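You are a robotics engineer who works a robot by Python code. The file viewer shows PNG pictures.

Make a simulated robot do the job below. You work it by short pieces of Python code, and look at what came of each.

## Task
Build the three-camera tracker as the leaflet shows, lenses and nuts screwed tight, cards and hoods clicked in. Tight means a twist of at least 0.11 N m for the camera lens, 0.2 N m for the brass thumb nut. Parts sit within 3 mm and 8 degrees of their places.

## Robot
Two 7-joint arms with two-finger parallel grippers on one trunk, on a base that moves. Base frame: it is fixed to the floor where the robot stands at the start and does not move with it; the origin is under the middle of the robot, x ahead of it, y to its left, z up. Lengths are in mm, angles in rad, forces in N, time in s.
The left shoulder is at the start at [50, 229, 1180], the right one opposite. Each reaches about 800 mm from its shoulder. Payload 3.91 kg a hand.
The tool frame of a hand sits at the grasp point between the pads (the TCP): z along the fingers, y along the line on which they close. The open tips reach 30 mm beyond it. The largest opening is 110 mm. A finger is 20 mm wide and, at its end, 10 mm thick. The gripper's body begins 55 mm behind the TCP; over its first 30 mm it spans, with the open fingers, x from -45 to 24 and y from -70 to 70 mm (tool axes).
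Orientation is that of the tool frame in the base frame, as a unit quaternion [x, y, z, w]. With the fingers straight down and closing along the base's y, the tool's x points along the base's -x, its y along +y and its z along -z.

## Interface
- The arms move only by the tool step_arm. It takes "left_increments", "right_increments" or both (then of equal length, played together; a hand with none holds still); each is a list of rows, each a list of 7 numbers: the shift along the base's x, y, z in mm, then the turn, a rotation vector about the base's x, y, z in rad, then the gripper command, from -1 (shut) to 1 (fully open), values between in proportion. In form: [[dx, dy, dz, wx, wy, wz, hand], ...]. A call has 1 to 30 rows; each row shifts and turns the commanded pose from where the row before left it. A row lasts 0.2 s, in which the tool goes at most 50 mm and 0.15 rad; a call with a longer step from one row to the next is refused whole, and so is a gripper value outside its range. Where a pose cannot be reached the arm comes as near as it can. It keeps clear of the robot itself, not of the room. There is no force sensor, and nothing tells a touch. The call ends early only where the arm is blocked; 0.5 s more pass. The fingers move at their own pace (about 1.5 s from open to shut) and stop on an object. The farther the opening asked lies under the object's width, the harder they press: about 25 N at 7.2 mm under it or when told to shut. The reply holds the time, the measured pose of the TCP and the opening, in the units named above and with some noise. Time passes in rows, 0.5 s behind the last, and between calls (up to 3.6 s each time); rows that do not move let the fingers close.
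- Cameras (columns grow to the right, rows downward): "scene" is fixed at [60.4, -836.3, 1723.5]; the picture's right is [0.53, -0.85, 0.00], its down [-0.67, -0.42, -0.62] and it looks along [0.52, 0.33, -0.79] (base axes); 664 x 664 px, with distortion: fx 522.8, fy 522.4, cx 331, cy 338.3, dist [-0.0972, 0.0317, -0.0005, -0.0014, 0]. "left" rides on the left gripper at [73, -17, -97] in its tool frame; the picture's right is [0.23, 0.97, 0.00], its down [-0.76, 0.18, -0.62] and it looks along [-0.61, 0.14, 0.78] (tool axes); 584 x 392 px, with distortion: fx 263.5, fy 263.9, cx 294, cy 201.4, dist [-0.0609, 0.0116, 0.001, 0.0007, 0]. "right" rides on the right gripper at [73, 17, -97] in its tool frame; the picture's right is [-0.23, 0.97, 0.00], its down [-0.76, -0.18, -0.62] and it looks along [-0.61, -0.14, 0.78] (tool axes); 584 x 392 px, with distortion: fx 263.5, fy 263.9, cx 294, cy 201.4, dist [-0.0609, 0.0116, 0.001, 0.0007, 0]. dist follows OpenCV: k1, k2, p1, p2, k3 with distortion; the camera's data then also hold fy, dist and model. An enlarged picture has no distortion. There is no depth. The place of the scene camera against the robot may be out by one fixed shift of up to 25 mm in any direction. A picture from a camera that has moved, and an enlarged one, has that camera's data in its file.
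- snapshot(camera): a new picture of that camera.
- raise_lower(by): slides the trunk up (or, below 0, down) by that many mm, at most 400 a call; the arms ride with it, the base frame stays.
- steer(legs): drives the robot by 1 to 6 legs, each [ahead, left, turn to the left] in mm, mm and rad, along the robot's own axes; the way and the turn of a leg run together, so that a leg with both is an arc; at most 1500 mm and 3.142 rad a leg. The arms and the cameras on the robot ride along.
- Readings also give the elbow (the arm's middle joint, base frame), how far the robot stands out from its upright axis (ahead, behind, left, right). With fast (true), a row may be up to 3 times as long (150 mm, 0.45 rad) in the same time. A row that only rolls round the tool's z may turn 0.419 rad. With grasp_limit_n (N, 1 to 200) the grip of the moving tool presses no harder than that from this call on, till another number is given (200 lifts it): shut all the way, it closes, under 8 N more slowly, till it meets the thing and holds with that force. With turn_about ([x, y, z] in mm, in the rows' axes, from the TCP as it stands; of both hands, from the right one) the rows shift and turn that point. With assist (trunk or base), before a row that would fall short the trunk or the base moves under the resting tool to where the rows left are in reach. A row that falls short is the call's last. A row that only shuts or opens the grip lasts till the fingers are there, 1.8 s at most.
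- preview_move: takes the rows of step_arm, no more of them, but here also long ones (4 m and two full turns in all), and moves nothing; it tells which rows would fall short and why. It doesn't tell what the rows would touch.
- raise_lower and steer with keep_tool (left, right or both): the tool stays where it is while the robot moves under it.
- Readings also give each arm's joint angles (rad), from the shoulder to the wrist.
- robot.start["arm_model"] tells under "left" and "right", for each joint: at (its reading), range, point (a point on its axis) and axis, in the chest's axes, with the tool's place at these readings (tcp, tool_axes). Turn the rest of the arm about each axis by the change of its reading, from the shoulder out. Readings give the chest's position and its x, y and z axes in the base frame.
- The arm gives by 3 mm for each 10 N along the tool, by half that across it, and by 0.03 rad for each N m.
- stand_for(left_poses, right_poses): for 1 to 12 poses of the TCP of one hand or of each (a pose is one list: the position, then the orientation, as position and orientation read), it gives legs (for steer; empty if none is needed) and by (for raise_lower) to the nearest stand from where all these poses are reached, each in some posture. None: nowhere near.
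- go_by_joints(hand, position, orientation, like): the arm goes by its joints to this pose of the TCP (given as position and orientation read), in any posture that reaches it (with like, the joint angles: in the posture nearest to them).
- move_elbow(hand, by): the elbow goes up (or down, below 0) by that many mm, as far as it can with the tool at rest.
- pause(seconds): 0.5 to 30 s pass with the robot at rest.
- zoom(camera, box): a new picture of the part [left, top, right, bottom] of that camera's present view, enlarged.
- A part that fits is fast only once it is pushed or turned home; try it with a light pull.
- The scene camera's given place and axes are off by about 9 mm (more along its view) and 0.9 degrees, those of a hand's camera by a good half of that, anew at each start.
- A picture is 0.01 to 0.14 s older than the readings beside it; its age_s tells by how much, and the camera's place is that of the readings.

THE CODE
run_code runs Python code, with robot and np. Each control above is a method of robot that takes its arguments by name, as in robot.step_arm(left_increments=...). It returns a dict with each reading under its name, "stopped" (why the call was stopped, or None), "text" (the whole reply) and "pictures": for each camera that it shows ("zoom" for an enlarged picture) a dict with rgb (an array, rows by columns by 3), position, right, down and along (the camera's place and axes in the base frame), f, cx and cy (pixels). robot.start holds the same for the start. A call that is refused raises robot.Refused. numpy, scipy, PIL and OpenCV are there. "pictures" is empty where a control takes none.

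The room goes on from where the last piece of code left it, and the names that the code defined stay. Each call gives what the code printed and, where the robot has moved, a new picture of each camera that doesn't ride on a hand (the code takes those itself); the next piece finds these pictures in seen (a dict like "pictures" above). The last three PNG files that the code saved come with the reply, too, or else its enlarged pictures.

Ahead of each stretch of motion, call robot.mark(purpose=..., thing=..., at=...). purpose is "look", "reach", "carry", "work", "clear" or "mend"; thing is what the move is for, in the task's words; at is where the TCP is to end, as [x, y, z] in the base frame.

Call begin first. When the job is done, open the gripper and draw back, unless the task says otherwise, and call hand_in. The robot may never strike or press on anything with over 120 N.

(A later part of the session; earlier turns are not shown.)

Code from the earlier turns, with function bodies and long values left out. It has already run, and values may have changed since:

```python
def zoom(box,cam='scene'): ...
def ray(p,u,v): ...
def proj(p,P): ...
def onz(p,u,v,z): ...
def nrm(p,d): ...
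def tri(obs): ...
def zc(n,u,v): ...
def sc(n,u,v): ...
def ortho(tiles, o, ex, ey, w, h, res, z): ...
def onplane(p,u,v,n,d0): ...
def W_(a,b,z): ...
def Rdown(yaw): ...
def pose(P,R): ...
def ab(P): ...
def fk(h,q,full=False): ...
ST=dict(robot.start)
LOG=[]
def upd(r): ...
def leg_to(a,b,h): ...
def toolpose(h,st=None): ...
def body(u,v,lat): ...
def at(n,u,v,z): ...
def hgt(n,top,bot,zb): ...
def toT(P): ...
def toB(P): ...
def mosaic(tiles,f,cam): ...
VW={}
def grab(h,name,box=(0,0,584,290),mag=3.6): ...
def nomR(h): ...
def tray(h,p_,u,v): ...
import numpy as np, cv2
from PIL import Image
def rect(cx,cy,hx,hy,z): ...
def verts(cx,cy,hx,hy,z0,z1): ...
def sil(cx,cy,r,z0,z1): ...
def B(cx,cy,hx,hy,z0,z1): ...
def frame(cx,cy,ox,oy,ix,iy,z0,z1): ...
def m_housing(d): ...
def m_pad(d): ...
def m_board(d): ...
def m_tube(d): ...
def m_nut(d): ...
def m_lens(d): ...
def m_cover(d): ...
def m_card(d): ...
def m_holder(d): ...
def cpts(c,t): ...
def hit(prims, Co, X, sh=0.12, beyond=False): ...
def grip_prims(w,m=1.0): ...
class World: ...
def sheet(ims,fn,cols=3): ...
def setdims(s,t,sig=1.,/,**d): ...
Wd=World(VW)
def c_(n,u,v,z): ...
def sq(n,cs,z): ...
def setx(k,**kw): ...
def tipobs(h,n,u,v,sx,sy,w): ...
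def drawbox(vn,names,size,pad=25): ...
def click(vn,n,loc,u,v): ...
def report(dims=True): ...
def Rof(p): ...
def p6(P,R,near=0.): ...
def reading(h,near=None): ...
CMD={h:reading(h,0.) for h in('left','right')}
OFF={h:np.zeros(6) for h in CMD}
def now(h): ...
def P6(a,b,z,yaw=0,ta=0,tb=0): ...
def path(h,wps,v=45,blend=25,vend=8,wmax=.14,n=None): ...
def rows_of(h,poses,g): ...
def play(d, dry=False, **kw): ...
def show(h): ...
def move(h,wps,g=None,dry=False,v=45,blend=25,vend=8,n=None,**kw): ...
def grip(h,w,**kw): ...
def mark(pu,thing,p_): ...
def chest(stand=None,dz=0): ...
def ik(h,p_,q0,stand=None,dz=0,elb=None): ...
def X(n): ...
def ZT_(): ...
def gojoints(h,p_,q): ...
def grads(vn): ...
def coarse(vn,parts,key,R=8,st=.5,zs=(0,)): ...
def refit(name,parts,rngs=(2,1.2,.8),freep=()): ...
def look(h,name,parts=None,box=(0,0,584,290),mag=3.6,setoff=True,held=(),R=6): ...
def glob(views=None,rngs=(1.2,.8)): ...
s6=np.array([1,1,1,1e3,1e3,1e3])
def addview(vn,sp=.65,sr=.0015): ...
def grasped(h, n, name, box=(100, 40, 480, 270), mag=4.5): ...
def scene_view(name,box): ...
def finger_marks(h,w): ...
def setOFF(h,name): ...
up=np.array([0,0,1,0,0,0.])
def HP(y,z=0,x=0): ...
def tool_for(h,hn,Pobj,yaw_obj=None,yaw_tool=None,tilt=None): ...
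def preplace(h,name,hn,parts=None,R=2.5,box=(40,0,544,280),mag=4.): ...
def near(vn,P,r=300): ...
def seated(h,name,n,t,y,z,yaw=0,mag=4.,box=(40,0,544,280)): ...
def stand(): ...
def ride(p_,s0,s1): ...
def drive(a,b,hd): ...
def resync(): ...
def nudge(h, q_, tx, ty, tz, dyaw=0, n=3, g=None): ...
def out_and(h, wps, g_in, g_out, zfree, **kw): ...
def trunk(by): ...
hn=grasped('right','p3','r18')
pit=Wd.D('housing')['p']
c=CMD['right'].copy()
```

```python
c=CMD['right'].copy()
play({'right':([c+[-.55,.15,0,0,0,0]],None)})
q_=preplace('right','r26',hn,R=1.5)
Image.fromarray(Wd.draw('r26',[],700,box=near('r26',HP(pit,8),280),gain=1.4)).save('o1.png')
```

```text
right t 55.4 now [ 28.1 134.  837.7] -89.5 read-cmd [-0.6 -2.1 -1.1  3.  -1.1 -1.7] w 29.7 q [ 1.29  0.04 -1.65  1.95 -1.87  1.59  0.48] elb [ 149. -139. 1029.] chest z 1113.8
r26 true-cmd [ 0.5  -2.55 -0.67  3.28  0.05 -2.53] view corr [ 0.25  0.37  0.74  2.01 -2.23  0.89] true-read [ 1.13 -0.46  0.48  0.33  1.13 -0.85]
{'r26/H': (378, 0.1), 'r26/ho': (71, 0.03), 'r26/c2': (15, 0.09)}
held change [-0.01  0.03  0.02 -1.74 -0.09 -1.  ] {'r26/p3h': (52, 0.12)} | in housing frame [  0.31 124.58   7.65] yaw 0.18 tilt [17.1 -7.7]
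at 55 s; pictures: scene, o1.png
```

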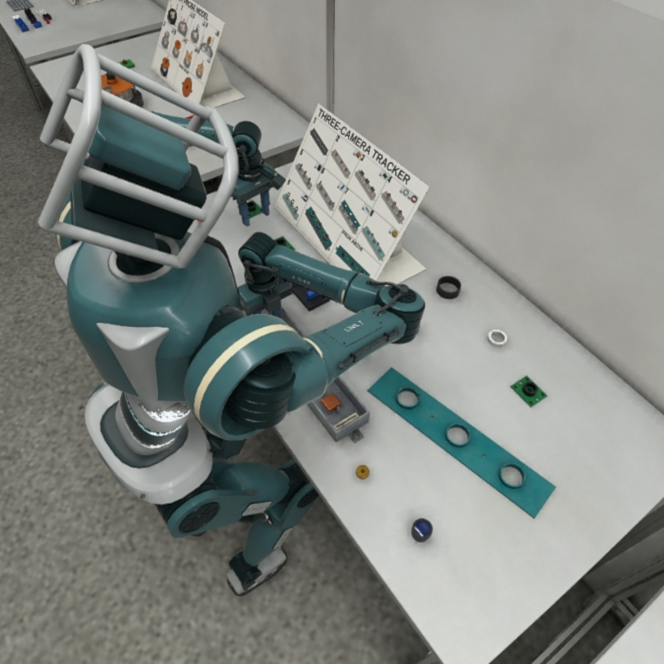

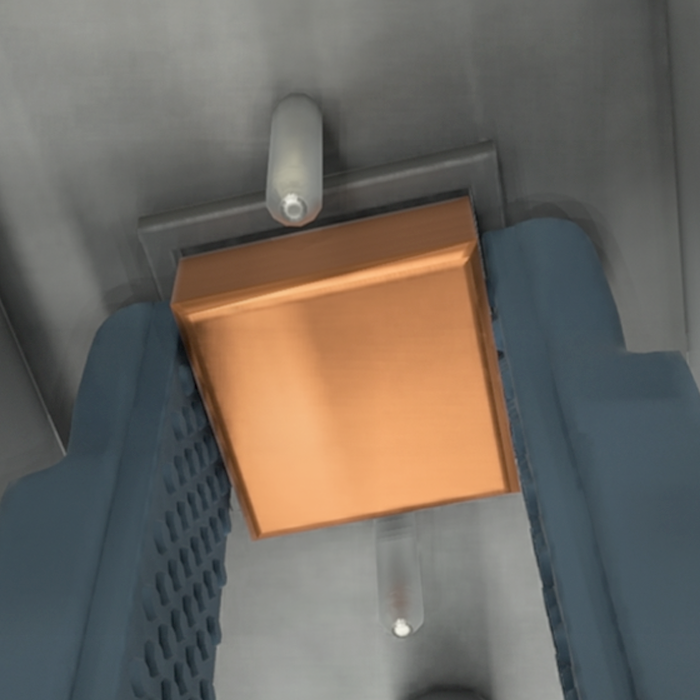

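```python
grip('right',34.5)
seated('right','r27','P1','pad',pit,5)
Image.fromarray(Wd.draw('r27',['P1','H'],700,box=near('r27',HP(pit,8),280),gain=1.4)).save('o1.png')
```

```text
right t 56.0 now [ 28.4 134.  837.8] -89.5 read-cmd [ 0.5 -1.6 -1.   0.2 -2.2 -3.4] w 34.5 q [ 1.29  0.03 -1.65  1.95 -1.87  1.59  0.48] elb [ 149. -136. 1027.] chest z 1113.8
r27 true-cmd [ 0.47 -2.08 -0.67  2.37  0.17 -3.45] view corr [ 0.65 -1.    1.06  0.9  -1.14  3.  ] true-read [-0.   -0.47  0.38  2.19  2.35 -0.1 ]
{'r27/H': (354, 0.1), 'r27/ho': (71, 0.03), 'r27/c2': (15, 0.09)}
P1 [  0.13 125.58   5.54  14.43 -10.33   8.03] sd [ 0.06  0.25  0.32 23.23  8.22  3.99] {'r27/P1': (91, 0.04)}
at 56 s; pictures: scene, o1.png
```

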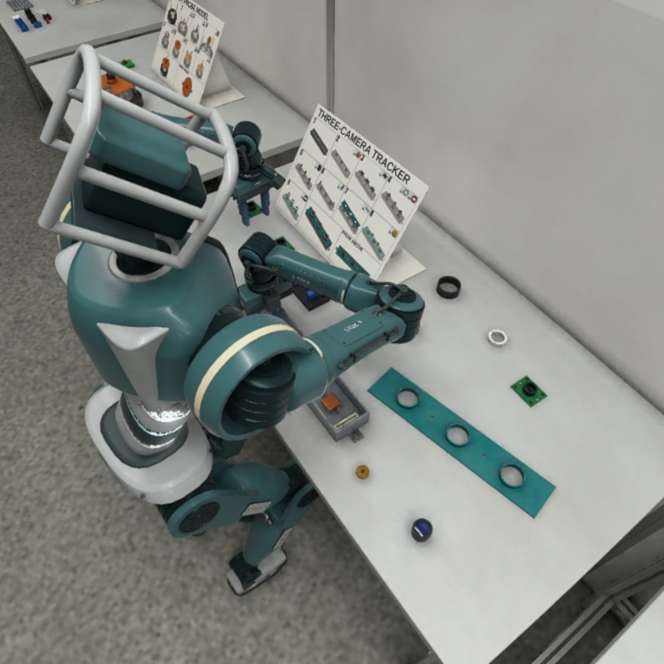

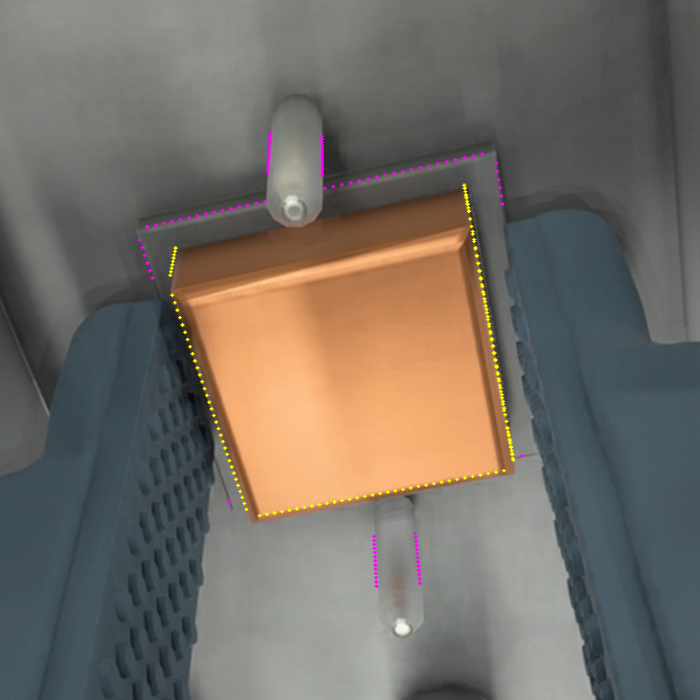

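```python
def both(d,dry=False,**kw):
    # d: hand -> (waypoints, grip or (g_in,g_out,zfree), path options)
    ps={h:path(h,v[0],**v[2]) for h,v in d.items()};n=max(len(x) for x in ps.values());dd={}
    for h,v in d.items():
        if len(ps[h])<n and v[2].get('v',45)>20: ps[h]=path(h,v[0],n=min(n,int(len(ps[h])*1.6)),**v[2])
        g=v[1]
        if isinstance(g,tuple):
            gg=[];free=False
            for p_ in ps[h]: gg.append(g[1] if free else g[0]);free=free or p_[2]+OFF[h][2]>g[2]
            g=gg
        dd[h]=(ps[h],g)
    t=play(dict(dd),True)
    if dry: return
    if 'would fall short' in t: raise RuntimeError('preview')
    return play(dd,**kw)
OFF['right']=np.array([-.8,-.8,-1.0,0,0,0])
x=X('b3');gR=P6(x[0],x[1],ZT_()+35.,np.degrees(x[3])-90)
x=X('b2');gL=P6(x[0],x[1],ZT_()+35.,np.degrees(x[3])+90)
print(gR,gL,now('left'))
mark('reach','camera boards',gR)
c=now('right')
both({'right':([c+up*75,gR+up*65,gR],(34.5,41,ZT_()+75),dict(blend=22,v=42,vend=3)),'left':([gL+up*50,gL],41,dict(blend=20,v=25,vend=3))})
play({h:([CMD[h].copy()],0) for h in CMD},grasp_limit_n=8)
hR=grasped('right','b3','r28');hL=grasped('left','b2','l5')
sheet([Wd.draw('r28',['b3g'],650,pad=60,gain=1.3),Wd.draw('l5',['b2g'],650,pad=60,gain=1.3)],'o1.png')
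```

```text
[ 390.009 -324.483  834.74    -1.595    0.       0.   ] [187.994 346.17  834.74    1.562   0.      0.   ] [146.641 385.277 914.211   1.703  -0.001  -0.002]
preview 23 rows: every row is in reach
right t 60.9 now [ 390.  -324.5  834.7] -91.4 read-cmd [-0.8 -3.  -1.9  1.  -1.7  1.1] w 40.6 q [ 1.3   0.85 -1.39  0.96 -1.7   1.45 -1.31] elb [  97. -379. 1063.] chest z 1117.5
left t 60.9 now [188.  346.2 834.7] 89.5 read-cmd [ 0.2  0.1 -0.6  5.9  0.5  4.4] w 40.7 q [ 1.57  0.92 -1.87  1.79 -1.63  1.29 -0.84] elb [ -34.  526. 1110.] chest z 1117.5
left t 62.1 now [188.  346.2 834.7] 89.5 read-cmd [ 0.2  0.1 -0.6  5.9  0.5  4.4] w 29.3 q [ 1.57  0.92 -1.87  1.79 -1.63  1.29 -0.84] elb [ -34.  526. 1110.] chest z 1117.5
right t 62.1 now [ 390.  -324.5  834.7] -91.4 read-cmd [-0.5 -2.7 -2.   1.  -1.7  1.1] w 29.7 q [ 1.3   0.85 -1.39  0.96 -1.7   1.45 -1.31] elb [  98. -374. 1063.] chest z 1117.5
r28 true-cmd [-1.29 -2.07 -2.26 -0.08 -0.24  1.93] view corr [-0.35 -0.23  0.52 -0.03 -0.77  1.28] true-read [-0.77  0.59 -0.22 -1.08  1.42  0.82]
{'r28/cv': (137, 0.07), 'r28/b3g': (229, 0.05)}
held b3h [  -1.149   -0.026  -33.742    1.926    0.284 1570.375] moved by [-0.55  -0.131  0.     0.     0.    -0.501]
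l5 true-cmd [-1.43 -1.32 -0.17  5.87 -0.04  4.74] view corr [-0.58  0.2  -0.04  1.35 -1.31  0.04] true-read [-1.65 -1.45  0.46 -0.02 -0.56  0.3 ]
{'l5/l1': (73, 0.09), 'l5/b2g': (226, 0.06)}
held b2h [   -0.35     -0.201   -35.615    -4.738    -0.061 -1574.158] moved by [-0.523 -0.023  0.     0.     0.     0.277]
at 62 s; pictures: scene, o1.png
```

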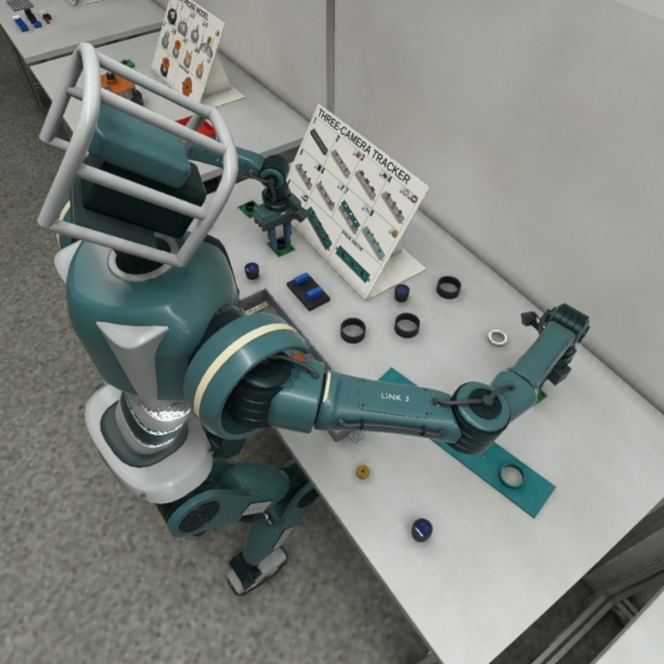

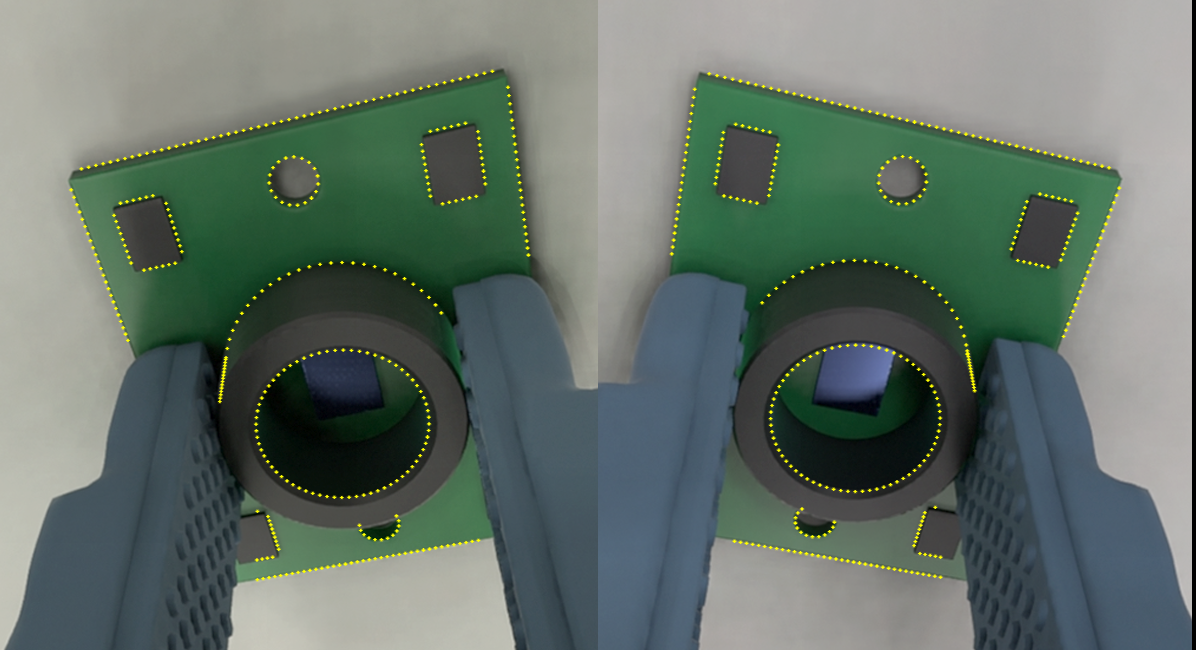

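```python
def carry(h,hn,P,yaw_obj=None,yaw_tool=None,hi=72,off=None,thing='',dz=0,lift=None,**kw):
    e=Wd.x['pose:'+hn];c=now(h);z0=ZT_()-e[2]
    if off is not None: OFF[h]=np.r_[off,0,0,0]
    pp=tool_for(h,hn,P,yaw_obj,yaw_tool,tilt=[0,0]);mark('carry',thing,pp-up*dz)
    move(h,[np.r_[c[:2],z0+(lift or hi-10),c[3:]],np.r_[pp[:2],z0+hi,pp[3:]],pp],**{**dict(blend=18,v=42,vend=5),**kw})
yH=X('H')[3]
carry('right',hR,HP(0,29),yH,off=[-.1,-.7,-.9],thing='camera board onto the middle pins',dz=14)
q_=preplace('right','r29',hR,R=4)
Image.fromarray(Wd.draw('r29',[hR,'H'],1000,box=near('r29',HP(0,25),480),gain=1.4)).save('o1.png')
```

```text
right t 66.0 now [ 28.4   7.6 862.5] -89.8 read-cmd [-0.7 -2.2 -1.9 -0.5  1.1  1.7] w 29.6 q [ 1.28  0.46 -1.58  2.37 -1.86  1.66  0.46] elb [ 144. -269. 1030.] chest z 1113.5
r29 true-cmd [-0.24 -1.88 -1.1  -0.71  2.95  1.02] view corr [ 1.13  0.63  0.28 -0.11 -0.87  0.98] true-read [ 0.5   0.34  0.78 -0.22  1.86 -0.65]
{'r29/H': (229, 0.05), 'r29/h1': (72, 0.05)}
held change [-0.07 -0.02 -0.02 -2.41 -4.19 -0.1 ] {'r29/b3h': (220, 0.07)} | in housing frame [-0.2  -1.01 28.79] yaw -0.05 tilt [-1.   1.5]
at 66 s; pictures: scene, o1.png
```

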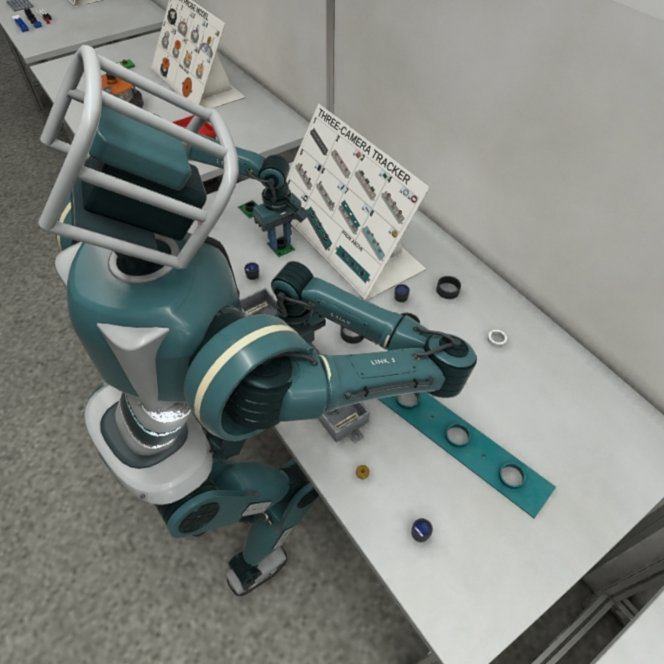

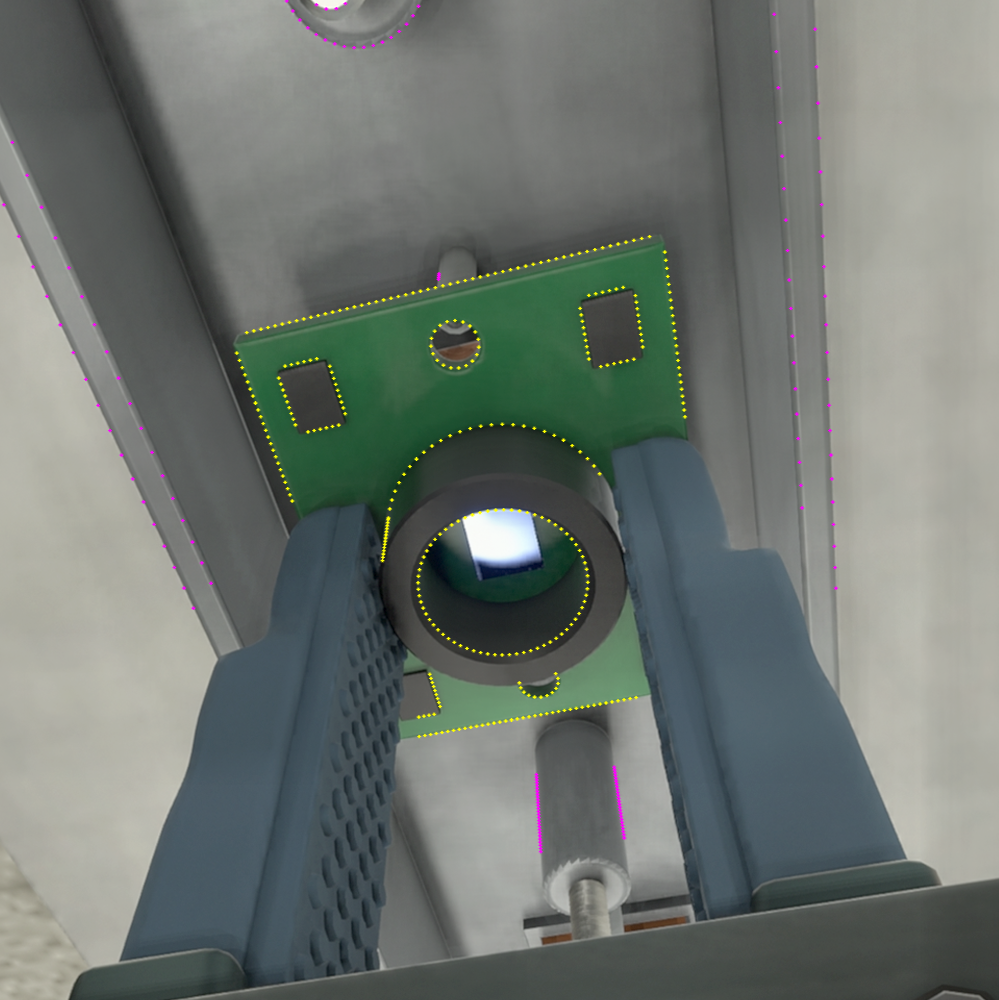

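```python
def insert(h,q_,tx,ty,zs,dyaw=0,g=None,**kw):
    # first row corrects sideways, the rows go down through the heights zs
    RH=Wd.ppose('H')[1];c=CMD[h].copy();d=RH@np.array([tx-q_[0],ty-q_[1],0])
    return play({h:([c+[d[0],d[1],z-q_[2],dyaw,0,0] for z in zs],g)},**kw)
insert('right',q_,0,-.1,[28,26,24,22,19,16.5,15],-q_[3])
q_=preplace('right','r30',hR,R=2)
Image.fromarray(Wd.draw('r30',[hR,'H'],800,box=near('r30',HP(0,20),420),gain=1.4)).save('o1.png')
```

```text
right t 67.6 now [ 28.5   7.3 848.5] -89.8 read-cmd [ 0.1 -1.3  1.6 -1.3  1.1  1.7] w 29.6 q [ 1.26  0.46 -1.61  2.36 -1.9   1.64  0.45] elb [ 143. -270. 1024.] chest z 1113.6
r30 true-cmd [ 0.02 -1.78  0.82 -1.5   2.49  1.02] view corr [ 0.09 -0.06  1.08 -0.14 -0.06 -0.71] true-read [-0.11 -0.43 -0.79 -0.19  1.4  -0.66]
{'r30/H': (205, 0.05), 'r30/h1': (58, 0.03)}
held change [ 0.01 -0.03  0.05  0.24 -2.45  0.08] {'r30/b3h': (195, 0.05)} | in housing frame [ 0.24 -0.02 16.96] yaw -0.04 tilt [-3.9  1.3]
at 68 s; pictures: scene, o1.png
```

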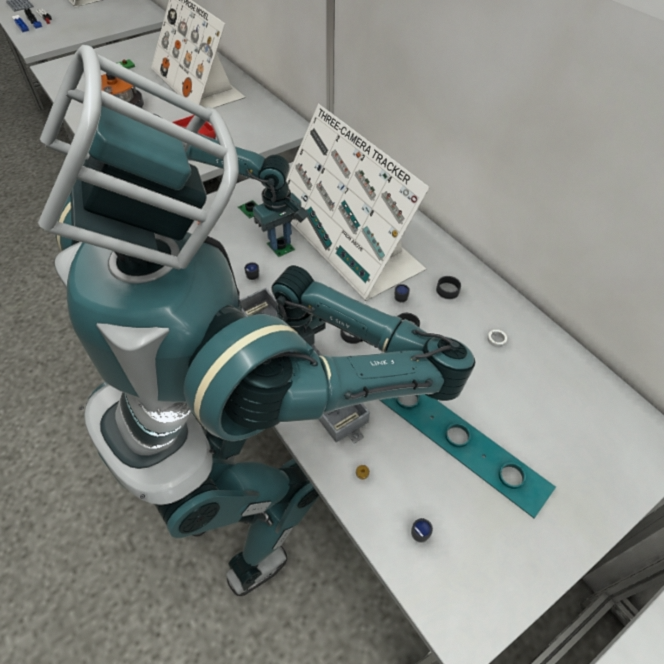

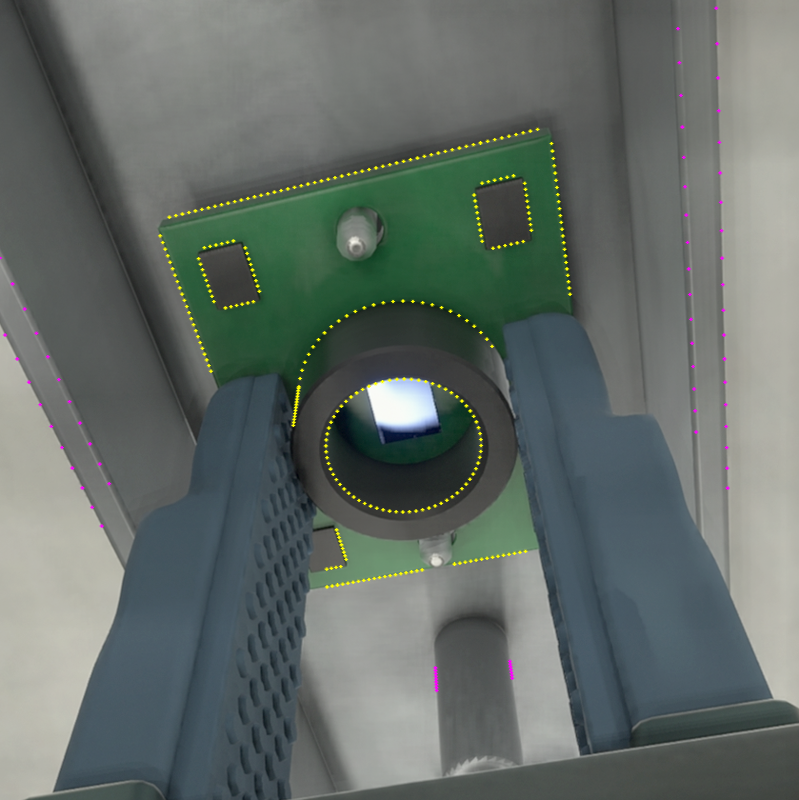

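```python
mark('clear','camera board',now('right')+up*70)
play({'right':([CMD['right']+up*1.],36)})
seated('right','r31','B2','board',0,16)
print(Wd.x['pose:P2']*s6)
Image.fromarray(Wd.draw('r31',['B2','H'],800,box=near('r31',HP(0,20),420),gain=1.4)).save('o1.png')
```

```text
right t 68.4 now [ 28.8   7.4 851.4] -89.9 read-cmd [ 0.2 -2.7 -0.3 -1.3  1.1  1.7] w 35.1 q [ 1.26  0.46 -1.61  2.36 -1.9   1.64  0.45] elb [ 143. -270. 1024.] chest z 1113.4
r31 true-cmd [-0.1  -1.81 -0.94 -1.81  2.74  0.91] view corr [-0.69 -0.78  0.07 -0.73 -1.06  0.21] true-read [-0.3   0.92 -0.65 -0.51  1.64 -0.76]
{'r31/H': (193, 0.05), 'r31/h1': (55, 0.03)}
B2 [ 0.37 -0.01 17.04 -4.21  4.17  1.43] sd [0.09 0.15 0.29 5.03 8.41 3.84] {'r31/B2': (241, 0.06)}
[ 0.311  0.021  5.042  9.454 -4.76   0.084]
at 68 s; pictures: scene, o1.png
```

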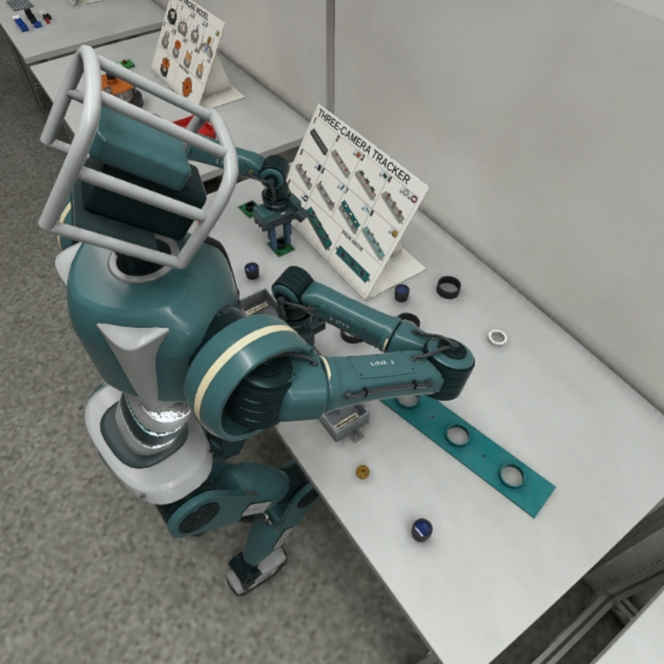

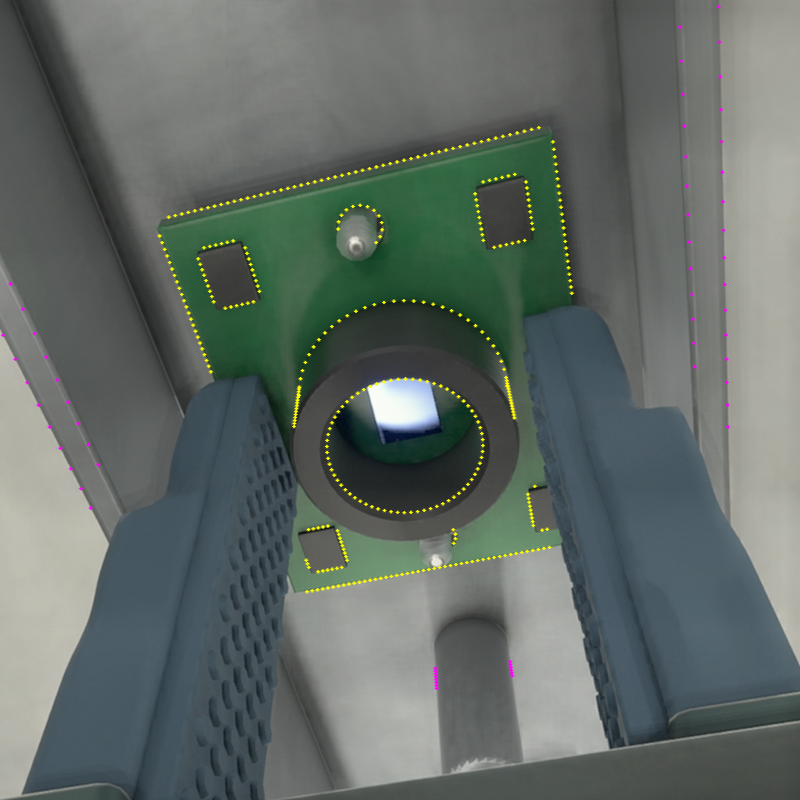

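```python
x=X('rw');gR=P6(x[0],x[1],ZT_()+31.3,-80);print(gR)
c=now('right');e=Wd.x['pose:'+hL];cl=now('left');z0=ZT_()-e[2]
ppL=tool_for('left',hL,HP(-pit,30.5),yH,tilt=[0,0])
OFF['right']=np.array([-1.2,-1.2,-1.5,0,0,0])
psR=path('right',[c+up*62,gR+up*62,gR+up*25],blend=20,v=42,vend=8)
psL=path('left',[np.r_[cl[:2],z0+66,cl[3:]],np.r_[ppL[0]+25,100,z0+76,ppL[3:]],np.r_[ppL[:2],z0+74,ppL[3:]],ppL],blend=20,v=36,vend=5)
psL=[CMD['left'].copy()]*2+psL
gg=[36 if i<3 else 52 for i in range(len(psR))]
print(len(psR),len(psL));[print(i,psR[min(i,len(psR)-1)][:3].round(),psL[i][:3].round()) for i in range(0,len(psL),2)]
play({'right':(psR,gg),'left':(psL,0)},True)
```

```text
[ 432.581 -187.438  831.04    -1.396    0.       0.   ]
16 22
0 [ 29.   9. 866.] [189. 348. 836.]
2 [ 59.  -5. 912.] [189. 348. 850.]
4 [130. -40. 909.] [180. 331. 902.]
6 [202. -74. 905.] [146. 269. 905.]
8 [ 273. -109.  902.] [112. 206. 907.]
10 [ 345. -143.  899.] [ 78. 144. 910.]
12 [ 414. -177.  895.] [ 52.  79. 911.]
14 [ 434. -186.  865.] [ 44.   8. 911.]
16 [ 434. -186.  858.] [ 36. -62. 910.]
18 [ 434. -186.  858.] [  30. -112.  900.]
20 [ 434. -186.  858.] [  30. -114.  871.]
preview 22 rows: every row is in reach
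at 68 s; pictures: scene
```

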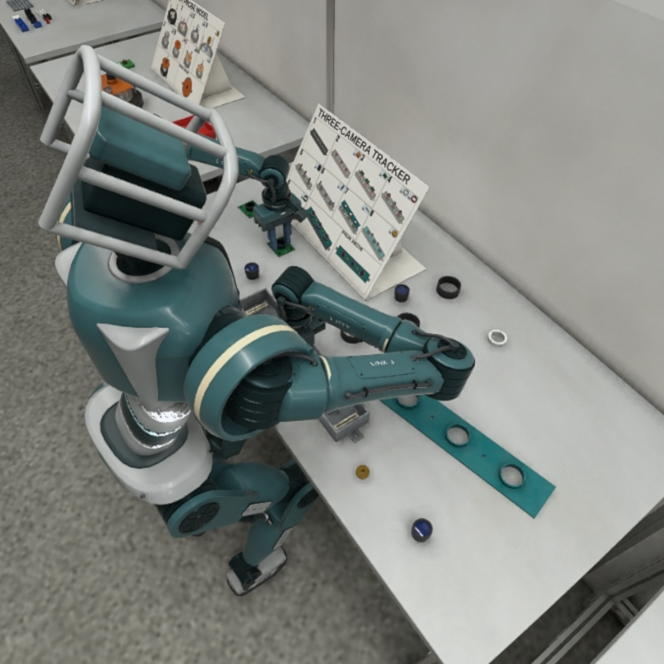

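```python
mark('carry','camera board onto the right-hand pins',ppL-up*13.5)
play({'right':(psR,gg),'left':(psL,0)})
q_=preplace('left','l6',hL,R=5)
Image.fromarray(Wd.draw('l6',[hL,'H'],900,box=near('l6',HP(-pit,25),480),gain=1.4)).save('o1.png')
```

```text
right t 73.2 now [ 432.6 -187.4  856. ] -80.0 read-cmd [ 1.  -1.6 -0.4  0.9 -2.7 -0.8] w 52.1 q [ 1.4   0.5  -1.43  0.76 -1.72  1.5  -1.36] elb [ 150. -282. 1072.] chest z 1116.9
left t 73.2 now [  28.5 -115.6  865.9] 90.3 read-cmd [-0.1 -0.7 -0.4  2.4 -1.7  1.1] w 29.4 q [ 1.58 -0.38 -1.77  1.61 -1.57  1.36  0.28] elb [  91.  172. 1117.] chest z 1116.9
l6 true-cmd [-0.73 -1.52 -0.02  6.4  -2.12  1.25] view corr [-1.03  0.49  0.73  1.79 -2.17  0.79] true-read [-0.65 -0.83  0.41  3.96 -0.44  0.16]
{'l6/H': (329, 0.12), 'l6/cv': (68, 0.03)}
held change [ 0.03  0.05 -0.06  1.99 -3.01 -0.47] {'l6/b2h': (226, 0.07)} | in housing frame [   0.61 -124.99   30.6 ] yaw 0.0 tilt [ 1.  -1.5]
at 73 s; pictures: scene, o1.png
```

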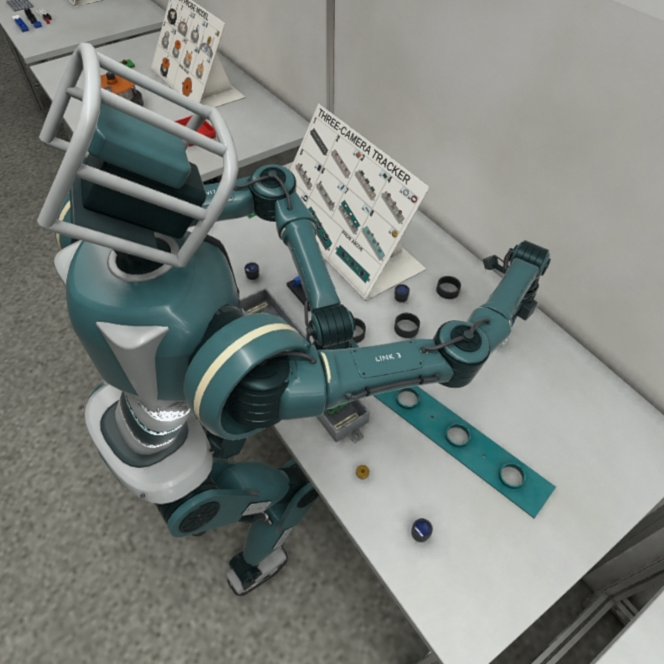

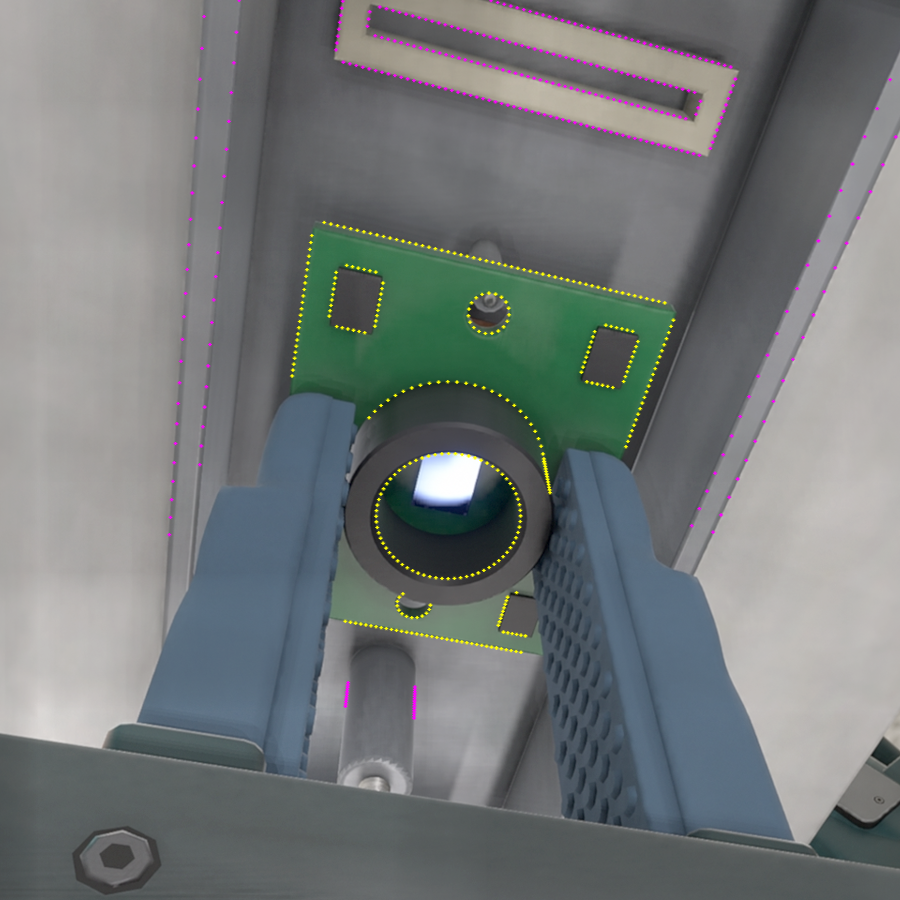

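```python
insert('left',q_,0,-pit,[29,26.5,24,22,19.5,17.5,16.3],-q_[3])
q_=preplace('left','l7',hL,R=2)
assert q_[2]<18.2 and abs(q_[0])<.8 and abs(q_[1]+pit)<.8
mark('clear','camera board',now('left')+up*70)
play({'left':([CMD['left']+up*.6],36)})
seated('left','l8','B3','board',-pit,17)
Image.fromarray(Wd.draw('l8',['B3','H'],700,box=near('l8',HP(-pit,20),420),gain=1.4)).save('o1.png')
```

```text
left t 74.8 now [  28.6 -115.6  851.7] 90.4 read-cmd [-1.6 -1.2  0.4  2.5 -3.3  2.2] w 29.4 q [ 1.56 -0.38 -1.8   1.61 -1.58  1.34  0.29] elb [  90.  172. 1111.] chest z 1116.9
l7 true-cmd [-0.73 -1.2   1.28  5.63 -3.34  0.77] view corr [-0.99  1.62  1.71  1.38 -1.59  2.88] true-read [ 0.91  0.04  0.91  3.13  0.01 -1.41]
{'l7/H': (309, 0.13), 'l7/cv': (61, 0.02)}
held change [-0.02  0.02 -0.01 -0.13  0.08  0.48] {'l7/b2h': (198, 0.05)} | in housing frame [  -0.   -124.48   17.59] yaw -0.02 tilt [-0.3 -2.1]
left t 75.5 now [  28.6 -115.3  853.6] 90.3 read-cmd [-0.4 -0.3  0.2  2.5 -3.3  2.2] w 35.7 q [ 1.56 -0.38 -1.8   1.61 -1.59  1.34  0.29] elb [  90.  172. 1111.] chest z 1116.9
l8 true-cmd [-0.42  0.16 -0.19  6.16 -3.99  2.  ] view corr [ 0.85  0.93  0.98  1.56 -1.57  1.6 ] true-read [ 0.01  0.43 -0.36  3.66 -0.64 -0.19]
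{'l8/H': (289, 0.14), 'l8/cv': (60, 0.02)}
B3 [   0.08 -124.41   17.4     2.16    1.99   -1.74] sd [0.1  0.15 0.31 5.36 8.51 3.55] {'l8/B3': (247, 0.06)}
at 75 s; pictures: scene, o1.png
```

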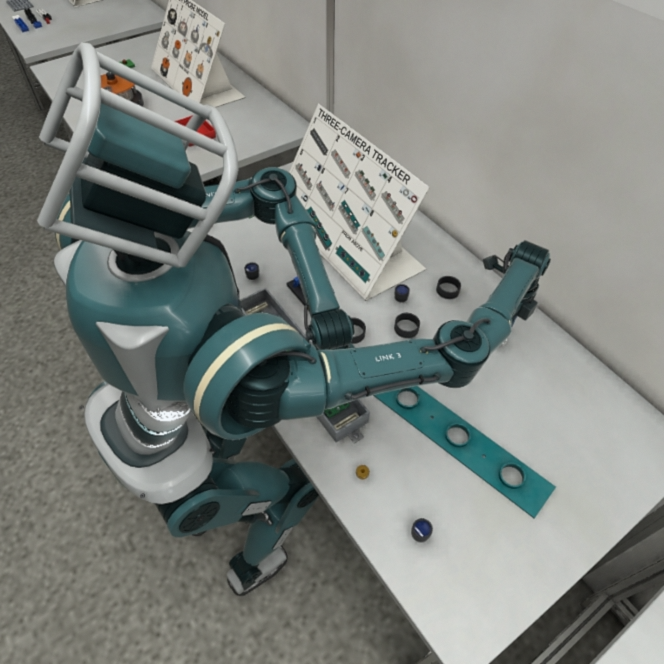

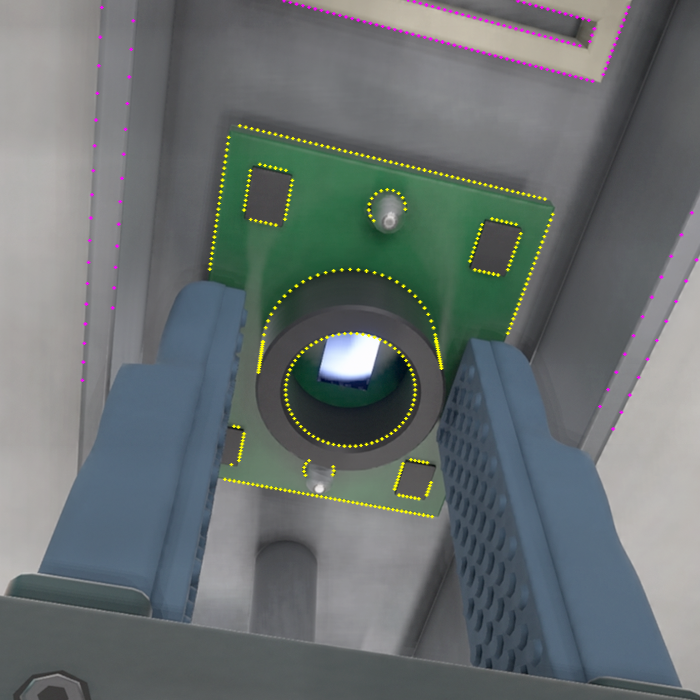

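```python
glob(['l5','l6','l8','r29','r31','r28','r13','r19'],(.8,));report(False)
x=X('b1');gL=P6(x[0],x[1],ZT_()+35.,np.degrees(x[3])+90);print(gL)
setOFF('left','l8');c=now('left');OFF['left']=np.array([-1.0,-.8,-.2,.004,0,0])
mark('reach','third camera board',gL)
out_and('left',[c+up*60,gL+up*70,gL],36,41,ZT_()+75,blend=20,v=44,vend=3)
grip('left',0,grasp_limit_n=8)
assert 28<ST['left_gripper_width']<31
hL=grasped('left','b1','l9')
pit=Wd.D('housing')['p'];yH=X('H')[3]
carry('left',hL,HP(pit,30.5),yH,off=[-.8,-1,-.2],thing='camera board onto the left pins',dz=13.5,hi=66,lift=58)
q_=preplace('left','l10',hL,R=5)
Image.fromarray(Wd.draw('l10',[hL,'H'],800,box=near('l10',HP(pit,25),480),gain=1.4)).save('o1.png')
```

```text
zt [799.525] [] sd [0.187]
cam:scene [11.12  -9.397  7.568] [-8.455  6.663 -0.952] sd [0.565 0.516 0.591]
cam:left [-0.367  3.994 -1.39 ] [5.414 3.72  7.896] sd [0.171 0.166 0.226]
cam:right [-2.901  1.144  4.115] [ 0.181  0.232 -0.815] sd [0.109 0.109 0.171]
tip [9.733 0.683 0.   ] [] sd [0.074 0.091 0.   ]
[198.436 524.488 834.525   1.626   0.      0.   ]
l8 true-cmd [-0.5   0.04 -0.44  4.86 -4.34  2.62] view corr [ 0.77  0.81  0.74  1.21 -0.95  0.3 ] true-read [-0.07  0.31 -0.6   2.36 -0.99  0.44]
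left t 80.5 now [198.4 524.5 834.5] 93.2 read-cmd [-0.7 -1.1 -0.7  4.  -1.7  1. ] w 40.2 q [ 1.56  1.12 -1.85  1.43 -1.53  1.28 -1.34] elb [ -88.  554. 1109.] chest z 1117.4
left t 81.7 now [198.4 524.5 834.5] 93.2 read-cmd [-0.6 -1.2 -0.6  4.  -1.7  1. ] w 29.7 q [ 1.56  1.11 -1.85  1.43 -1.53  1.28 -1.34] elb [ -88.  554. 1109.] chest z 1117.4
l9 true-cmd [-0.86 -2.28 -0.35  4.91 -1.06 -0.37] view corr [ 0.06 -0.96  0.01 -0.81  0.3   0.4 ] true-read [-0.22 -1.1   0.28  0.89  0.64 -1.42]
{'l9/r1': (172, 0.09), 'l9/b1g': (224, 0.04)}
held b1h [    2.185    -0.086   -34.85      0.313    -1.079 -1571.468] moved by [0.117 0.671 0.    0.    0.    0.238]
left t 85.3 now [ 28.  131.3 864.9] 90.2 read-cmd [-2.6  0.6  0.8  0.7  1.7 -1.1] w 29.8 q [ 1.6   0.46 -1.83  2.35 -1.73  1.38  0.19] elb [  64.  421. 1116.] chest z 1112.9
l10 true-cmd [-1.97 -0.57 -0.11  0.58  1.77  0.62] view corr [-0.39  0.88  0.49  0.82  0.1   1.58] true-read [ 0.67 -1.16 -0.93 -0.09  0.09  1.71]
{'l10/H': (281, 0.04), 'l10/ho': (124, 0.02), 'l10/c2': (39, 0.03)}
held change [-0.06  0.02 -0.02  1.07  0.64 -0.24] {'l10/b1h': (222, 0.04)} | in housing frame [ -1.21 125.21  30.58] yaw 0.02 tilt [2.2 2. ]
at 85 s; pictures: scene, o1.png
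```

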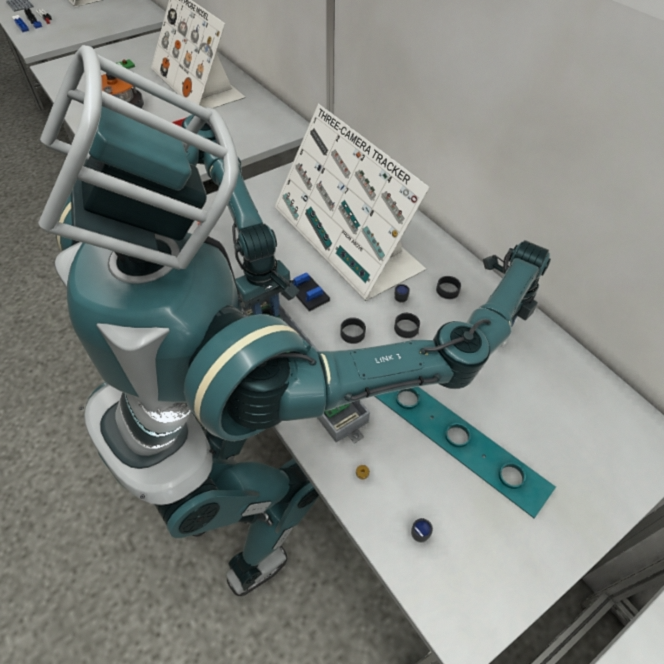

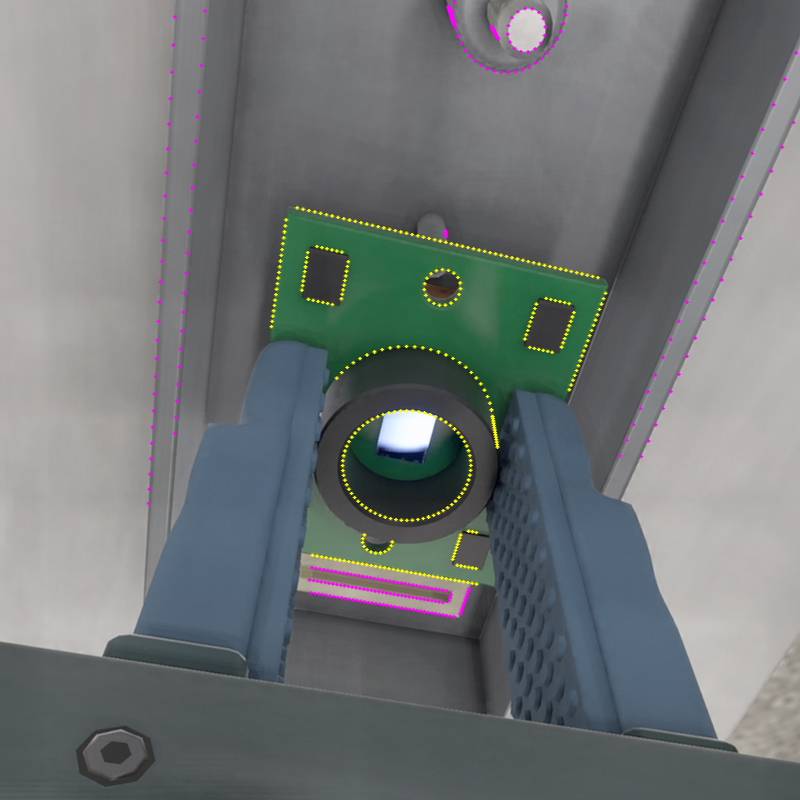

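```python
insert('left',q_,0,pit,[29,26.5,24,22,19.5,17.5,16.3],-q_[3])
q_=preplace('left','l11',hL,R=2)
assert q_[2]<18.2 and abs(q_[0])<.8 and abs(q_[1]-pit)<.8
mark('clear','camera board',now('left')+up*70)
play({'left':([CMD['left']+up*.6],36)})
seated('left','l12','B1','board',pit,17)
look('right','r32',R=4);glob(['r32','l9'],(.8,));setOFF('right','r32');print(X('rw'),Wd.D('ring'))
sheet([Wd.draw('l12',['B1','H'],600,box=near('l12',HP(pit,20),420),gain=1.4),Wd.draw('r32',['rw'],600,pad=90)],'o1.png')
```

```text
left t 86.9 now [ 28.1 131.3 850.7] 90.2 read-cmd [-1.1 -0.6  1.3 -0.1  2.8  0.6] w 29.8 q [ 1.57  0.45 -1.86  2.32 -1.77  1.36  0.19] elb [  62.  421. 1109.] chest z 1113.0
l11 true-cmd [-1.44 -1.03  0.84  0.58  3.28  2.9 ] view corr [-0.42  1.73 -0.78  0.59  1.78 -0.  ] true-read [-0.38 -0.43 -0.46  0.66  0.51  2.31]
{'l11/H': (248, 0.04), 'l11/ho': (87, 0.02), 'l11/c2': (34, 0.04)}
held change [-0.05  0.05 -0.03 -0.61  5.05  0.58] {'l11/b1h': (199, 0.05)} | in housing frame [  0.4  124.31  17.22] yaw 0.03 tilt [-1.3  3.7]
left t 87.5 now [ 28.6 130.9 852.2] 90.2 read-cmd [-1.4 -1.1  0.3 -0.1  2.8  0.6] w 35.6 q [ 1.57  0.45 -1.86  2.32 -1.77  1.36  0.19] elb [  66.  421. 1110.] chest z 1112.9
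l12 true-cmd [-0.57 -1.76 -0.72  0.11  3.6   3.  ] view corr [ 1.06  0.75  0.31  0.34  1.09 -0.52] true-read [ 0.83 -0.68 -1.02  0.2   0.83  2.41]
{'l12/H': (244, 0.05), 'l12/ho': (87, 0.02), 'l12/c2': (34, 0.04)}
B1 [  0.4  124.31  17.13  -7.4    3.14   0.81] sd [0.1  0.17 0.32 5.44 8.36 3.57] {'l12/B1': (243, 0.07)}
r32 true-cmd [ 0.07 -1.65 -0.65  0.52 -1.39  1.02] view corr [-0.66  1.58  0.3  -0.22  0.28  1.52] true-read [-0.71 -0.01 -0.11 -0.4   1.31  1.84]
{'r32/rw': (188, 0.07), 'r32/cv': (117, 0.08)}
r32 true-cmd [ 0.18 -1.71 -0.63  0.43 -1.58  0.82] view corr [-0.56  1.51  0.31 -0.41  0.07  1.43] true-read [-0.61 -0.08 -0.09 -0.49  1.12  1.64]
[ 432.851 -187.867  799.511    0.   ] {'ro': np.float64(20.98752010167337), 'ri': np.float64(15.491421055574675), 'h': np.float64(10.561730626077113)}
at 88 s; pictures: scene, o1.png
```

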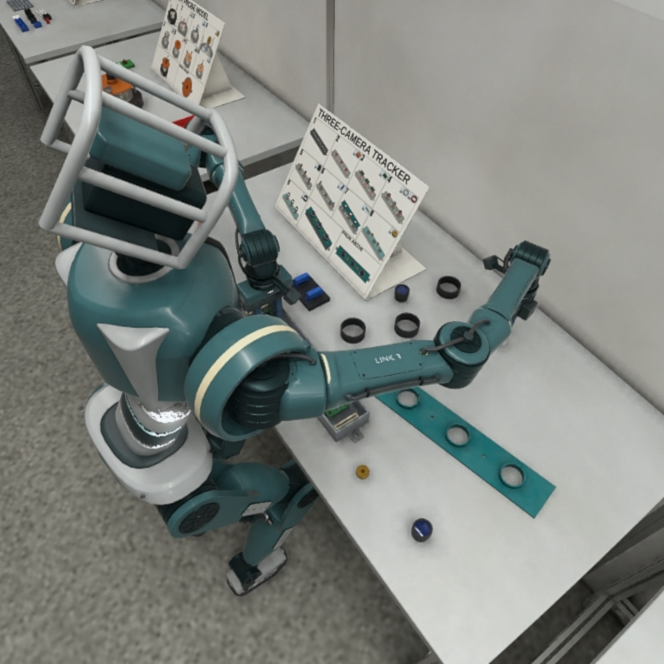

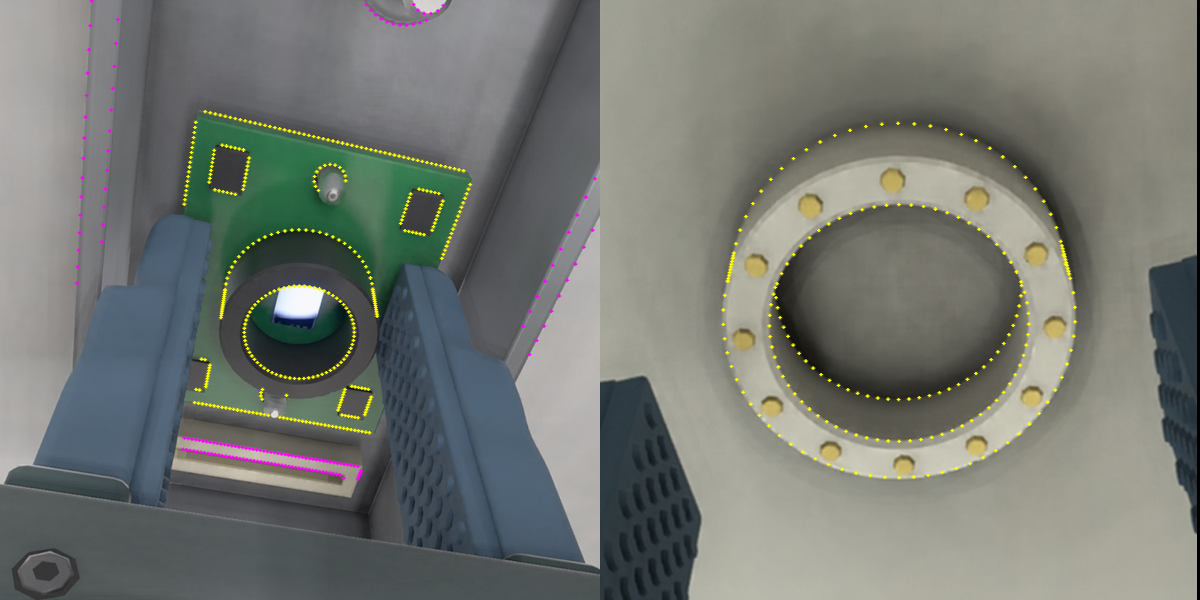

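```python
x=X('rw');gR=P6(x[0],x[1],ZT_()+31.2,-80)
x=X('r1');gL=P6(x[0],x[1],ZT_()+31.2,90)
c=now('left');OFF['left']=np.array([-.8,-1.8,-.4,.003,0,0])
mark('reach','red and white light rings',gL)
both({'left':([c+up*55,gL+up*65,gL],(36,53,ZT_()+75),dict(blend=20,v=42,vend=3)),'right':([gR],51,dict(v=6,vend=2))})
play({h:([CMD[h].copy()],0) for h in CMD},grasp_limit_n=5)
hR=grasped('right','rw','r33');hL=grasped('left','r1','l13')
sheet([Wd.draw('r33',['rwg'],550,pad=70,gain=1.3),Wd.draw('l13',['r1g'],550,pad=70,gain=1.3)],'o1.png')
```

```text
preview 19 rows: every row is in reach
left t 91.6 now [ 65.8 537.4 830.7] 90.0 read-cmd [-1.1 -1.2 -0.3  6.3 -1.1 -1.7] w 52.8 q [ 1.51  1.54 -1.82  1.86 -1.66  1.28 -1.37] elb [-218.  578. 1112.] chest z 1115.1
right t 91.6 now [ 432.9 -187.9  830.7] -80.0 read-cmd [-0.6 -1.3 -1.5  1.4 -1.8  0.9] w 51.6 q [ 1.35  0.49 -1.43  0.74 -1.73  1.46 -1.37] elb [ 149. -280. 1059.] chest z 1115.1
left t 92.8 now [ 65.8 537.4 830.7] 90.0 read-cmd [-1.3 -1.1 -0.3  6.3 -1.1 -1.7] w 41.3 q [ 1.51  1.54 -1.82  1.87 -1.66  1.28 -1.37] elb [-221.  573. 1112.] chest z 1115.1
right t 92.8 now [ 432.9 -187.9  830.7] -80.0 read-cmd [-0.6 -1.3 -1.4  1.4 -1.8  0.9] w 41.0 q [ 1.35  0.49 -1.43  0.74 -1.73  1.46 -1.37] elb [ 149. -280. 1059.] chest z 1115.1
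r33 true-cmd [-0.83 -2.06 -1.74  0.88 -1.71  2.17] view corr [-0.22  0.61  1.3  -0.33  0.77  0.35] true-read [-0.24 -0.78 -0.29 -0.47  0.06  1.23]
{'r33/cv': (17, 0.01), 'r33/rwg': (160, 0.05)}
held rwh [ -0.329  -0.031 -30.094   2.434   1.305  -0.   ] moved by [-1.161 -0.081  0.     0.     0.     0.   ]
l13 true-cmd [-1.13 -1.42 -1.03  5.28 -1.8   0.57] view corr [-0.11  0.11  0.89  0.42 -2.33  1.04] true-read [ 0.22 -0.28 -0.72 -1.04 -0.7   2.25]
{'l13/r1g': (162, 0.04)}
held r1h [  0.141  -0.08  -30.571  -0.576  -1.794   0.   ] moved by [-0.268  0.463  0.     0.     0.     0.   ]
at 93 s; pictures: scene, o1.png
```

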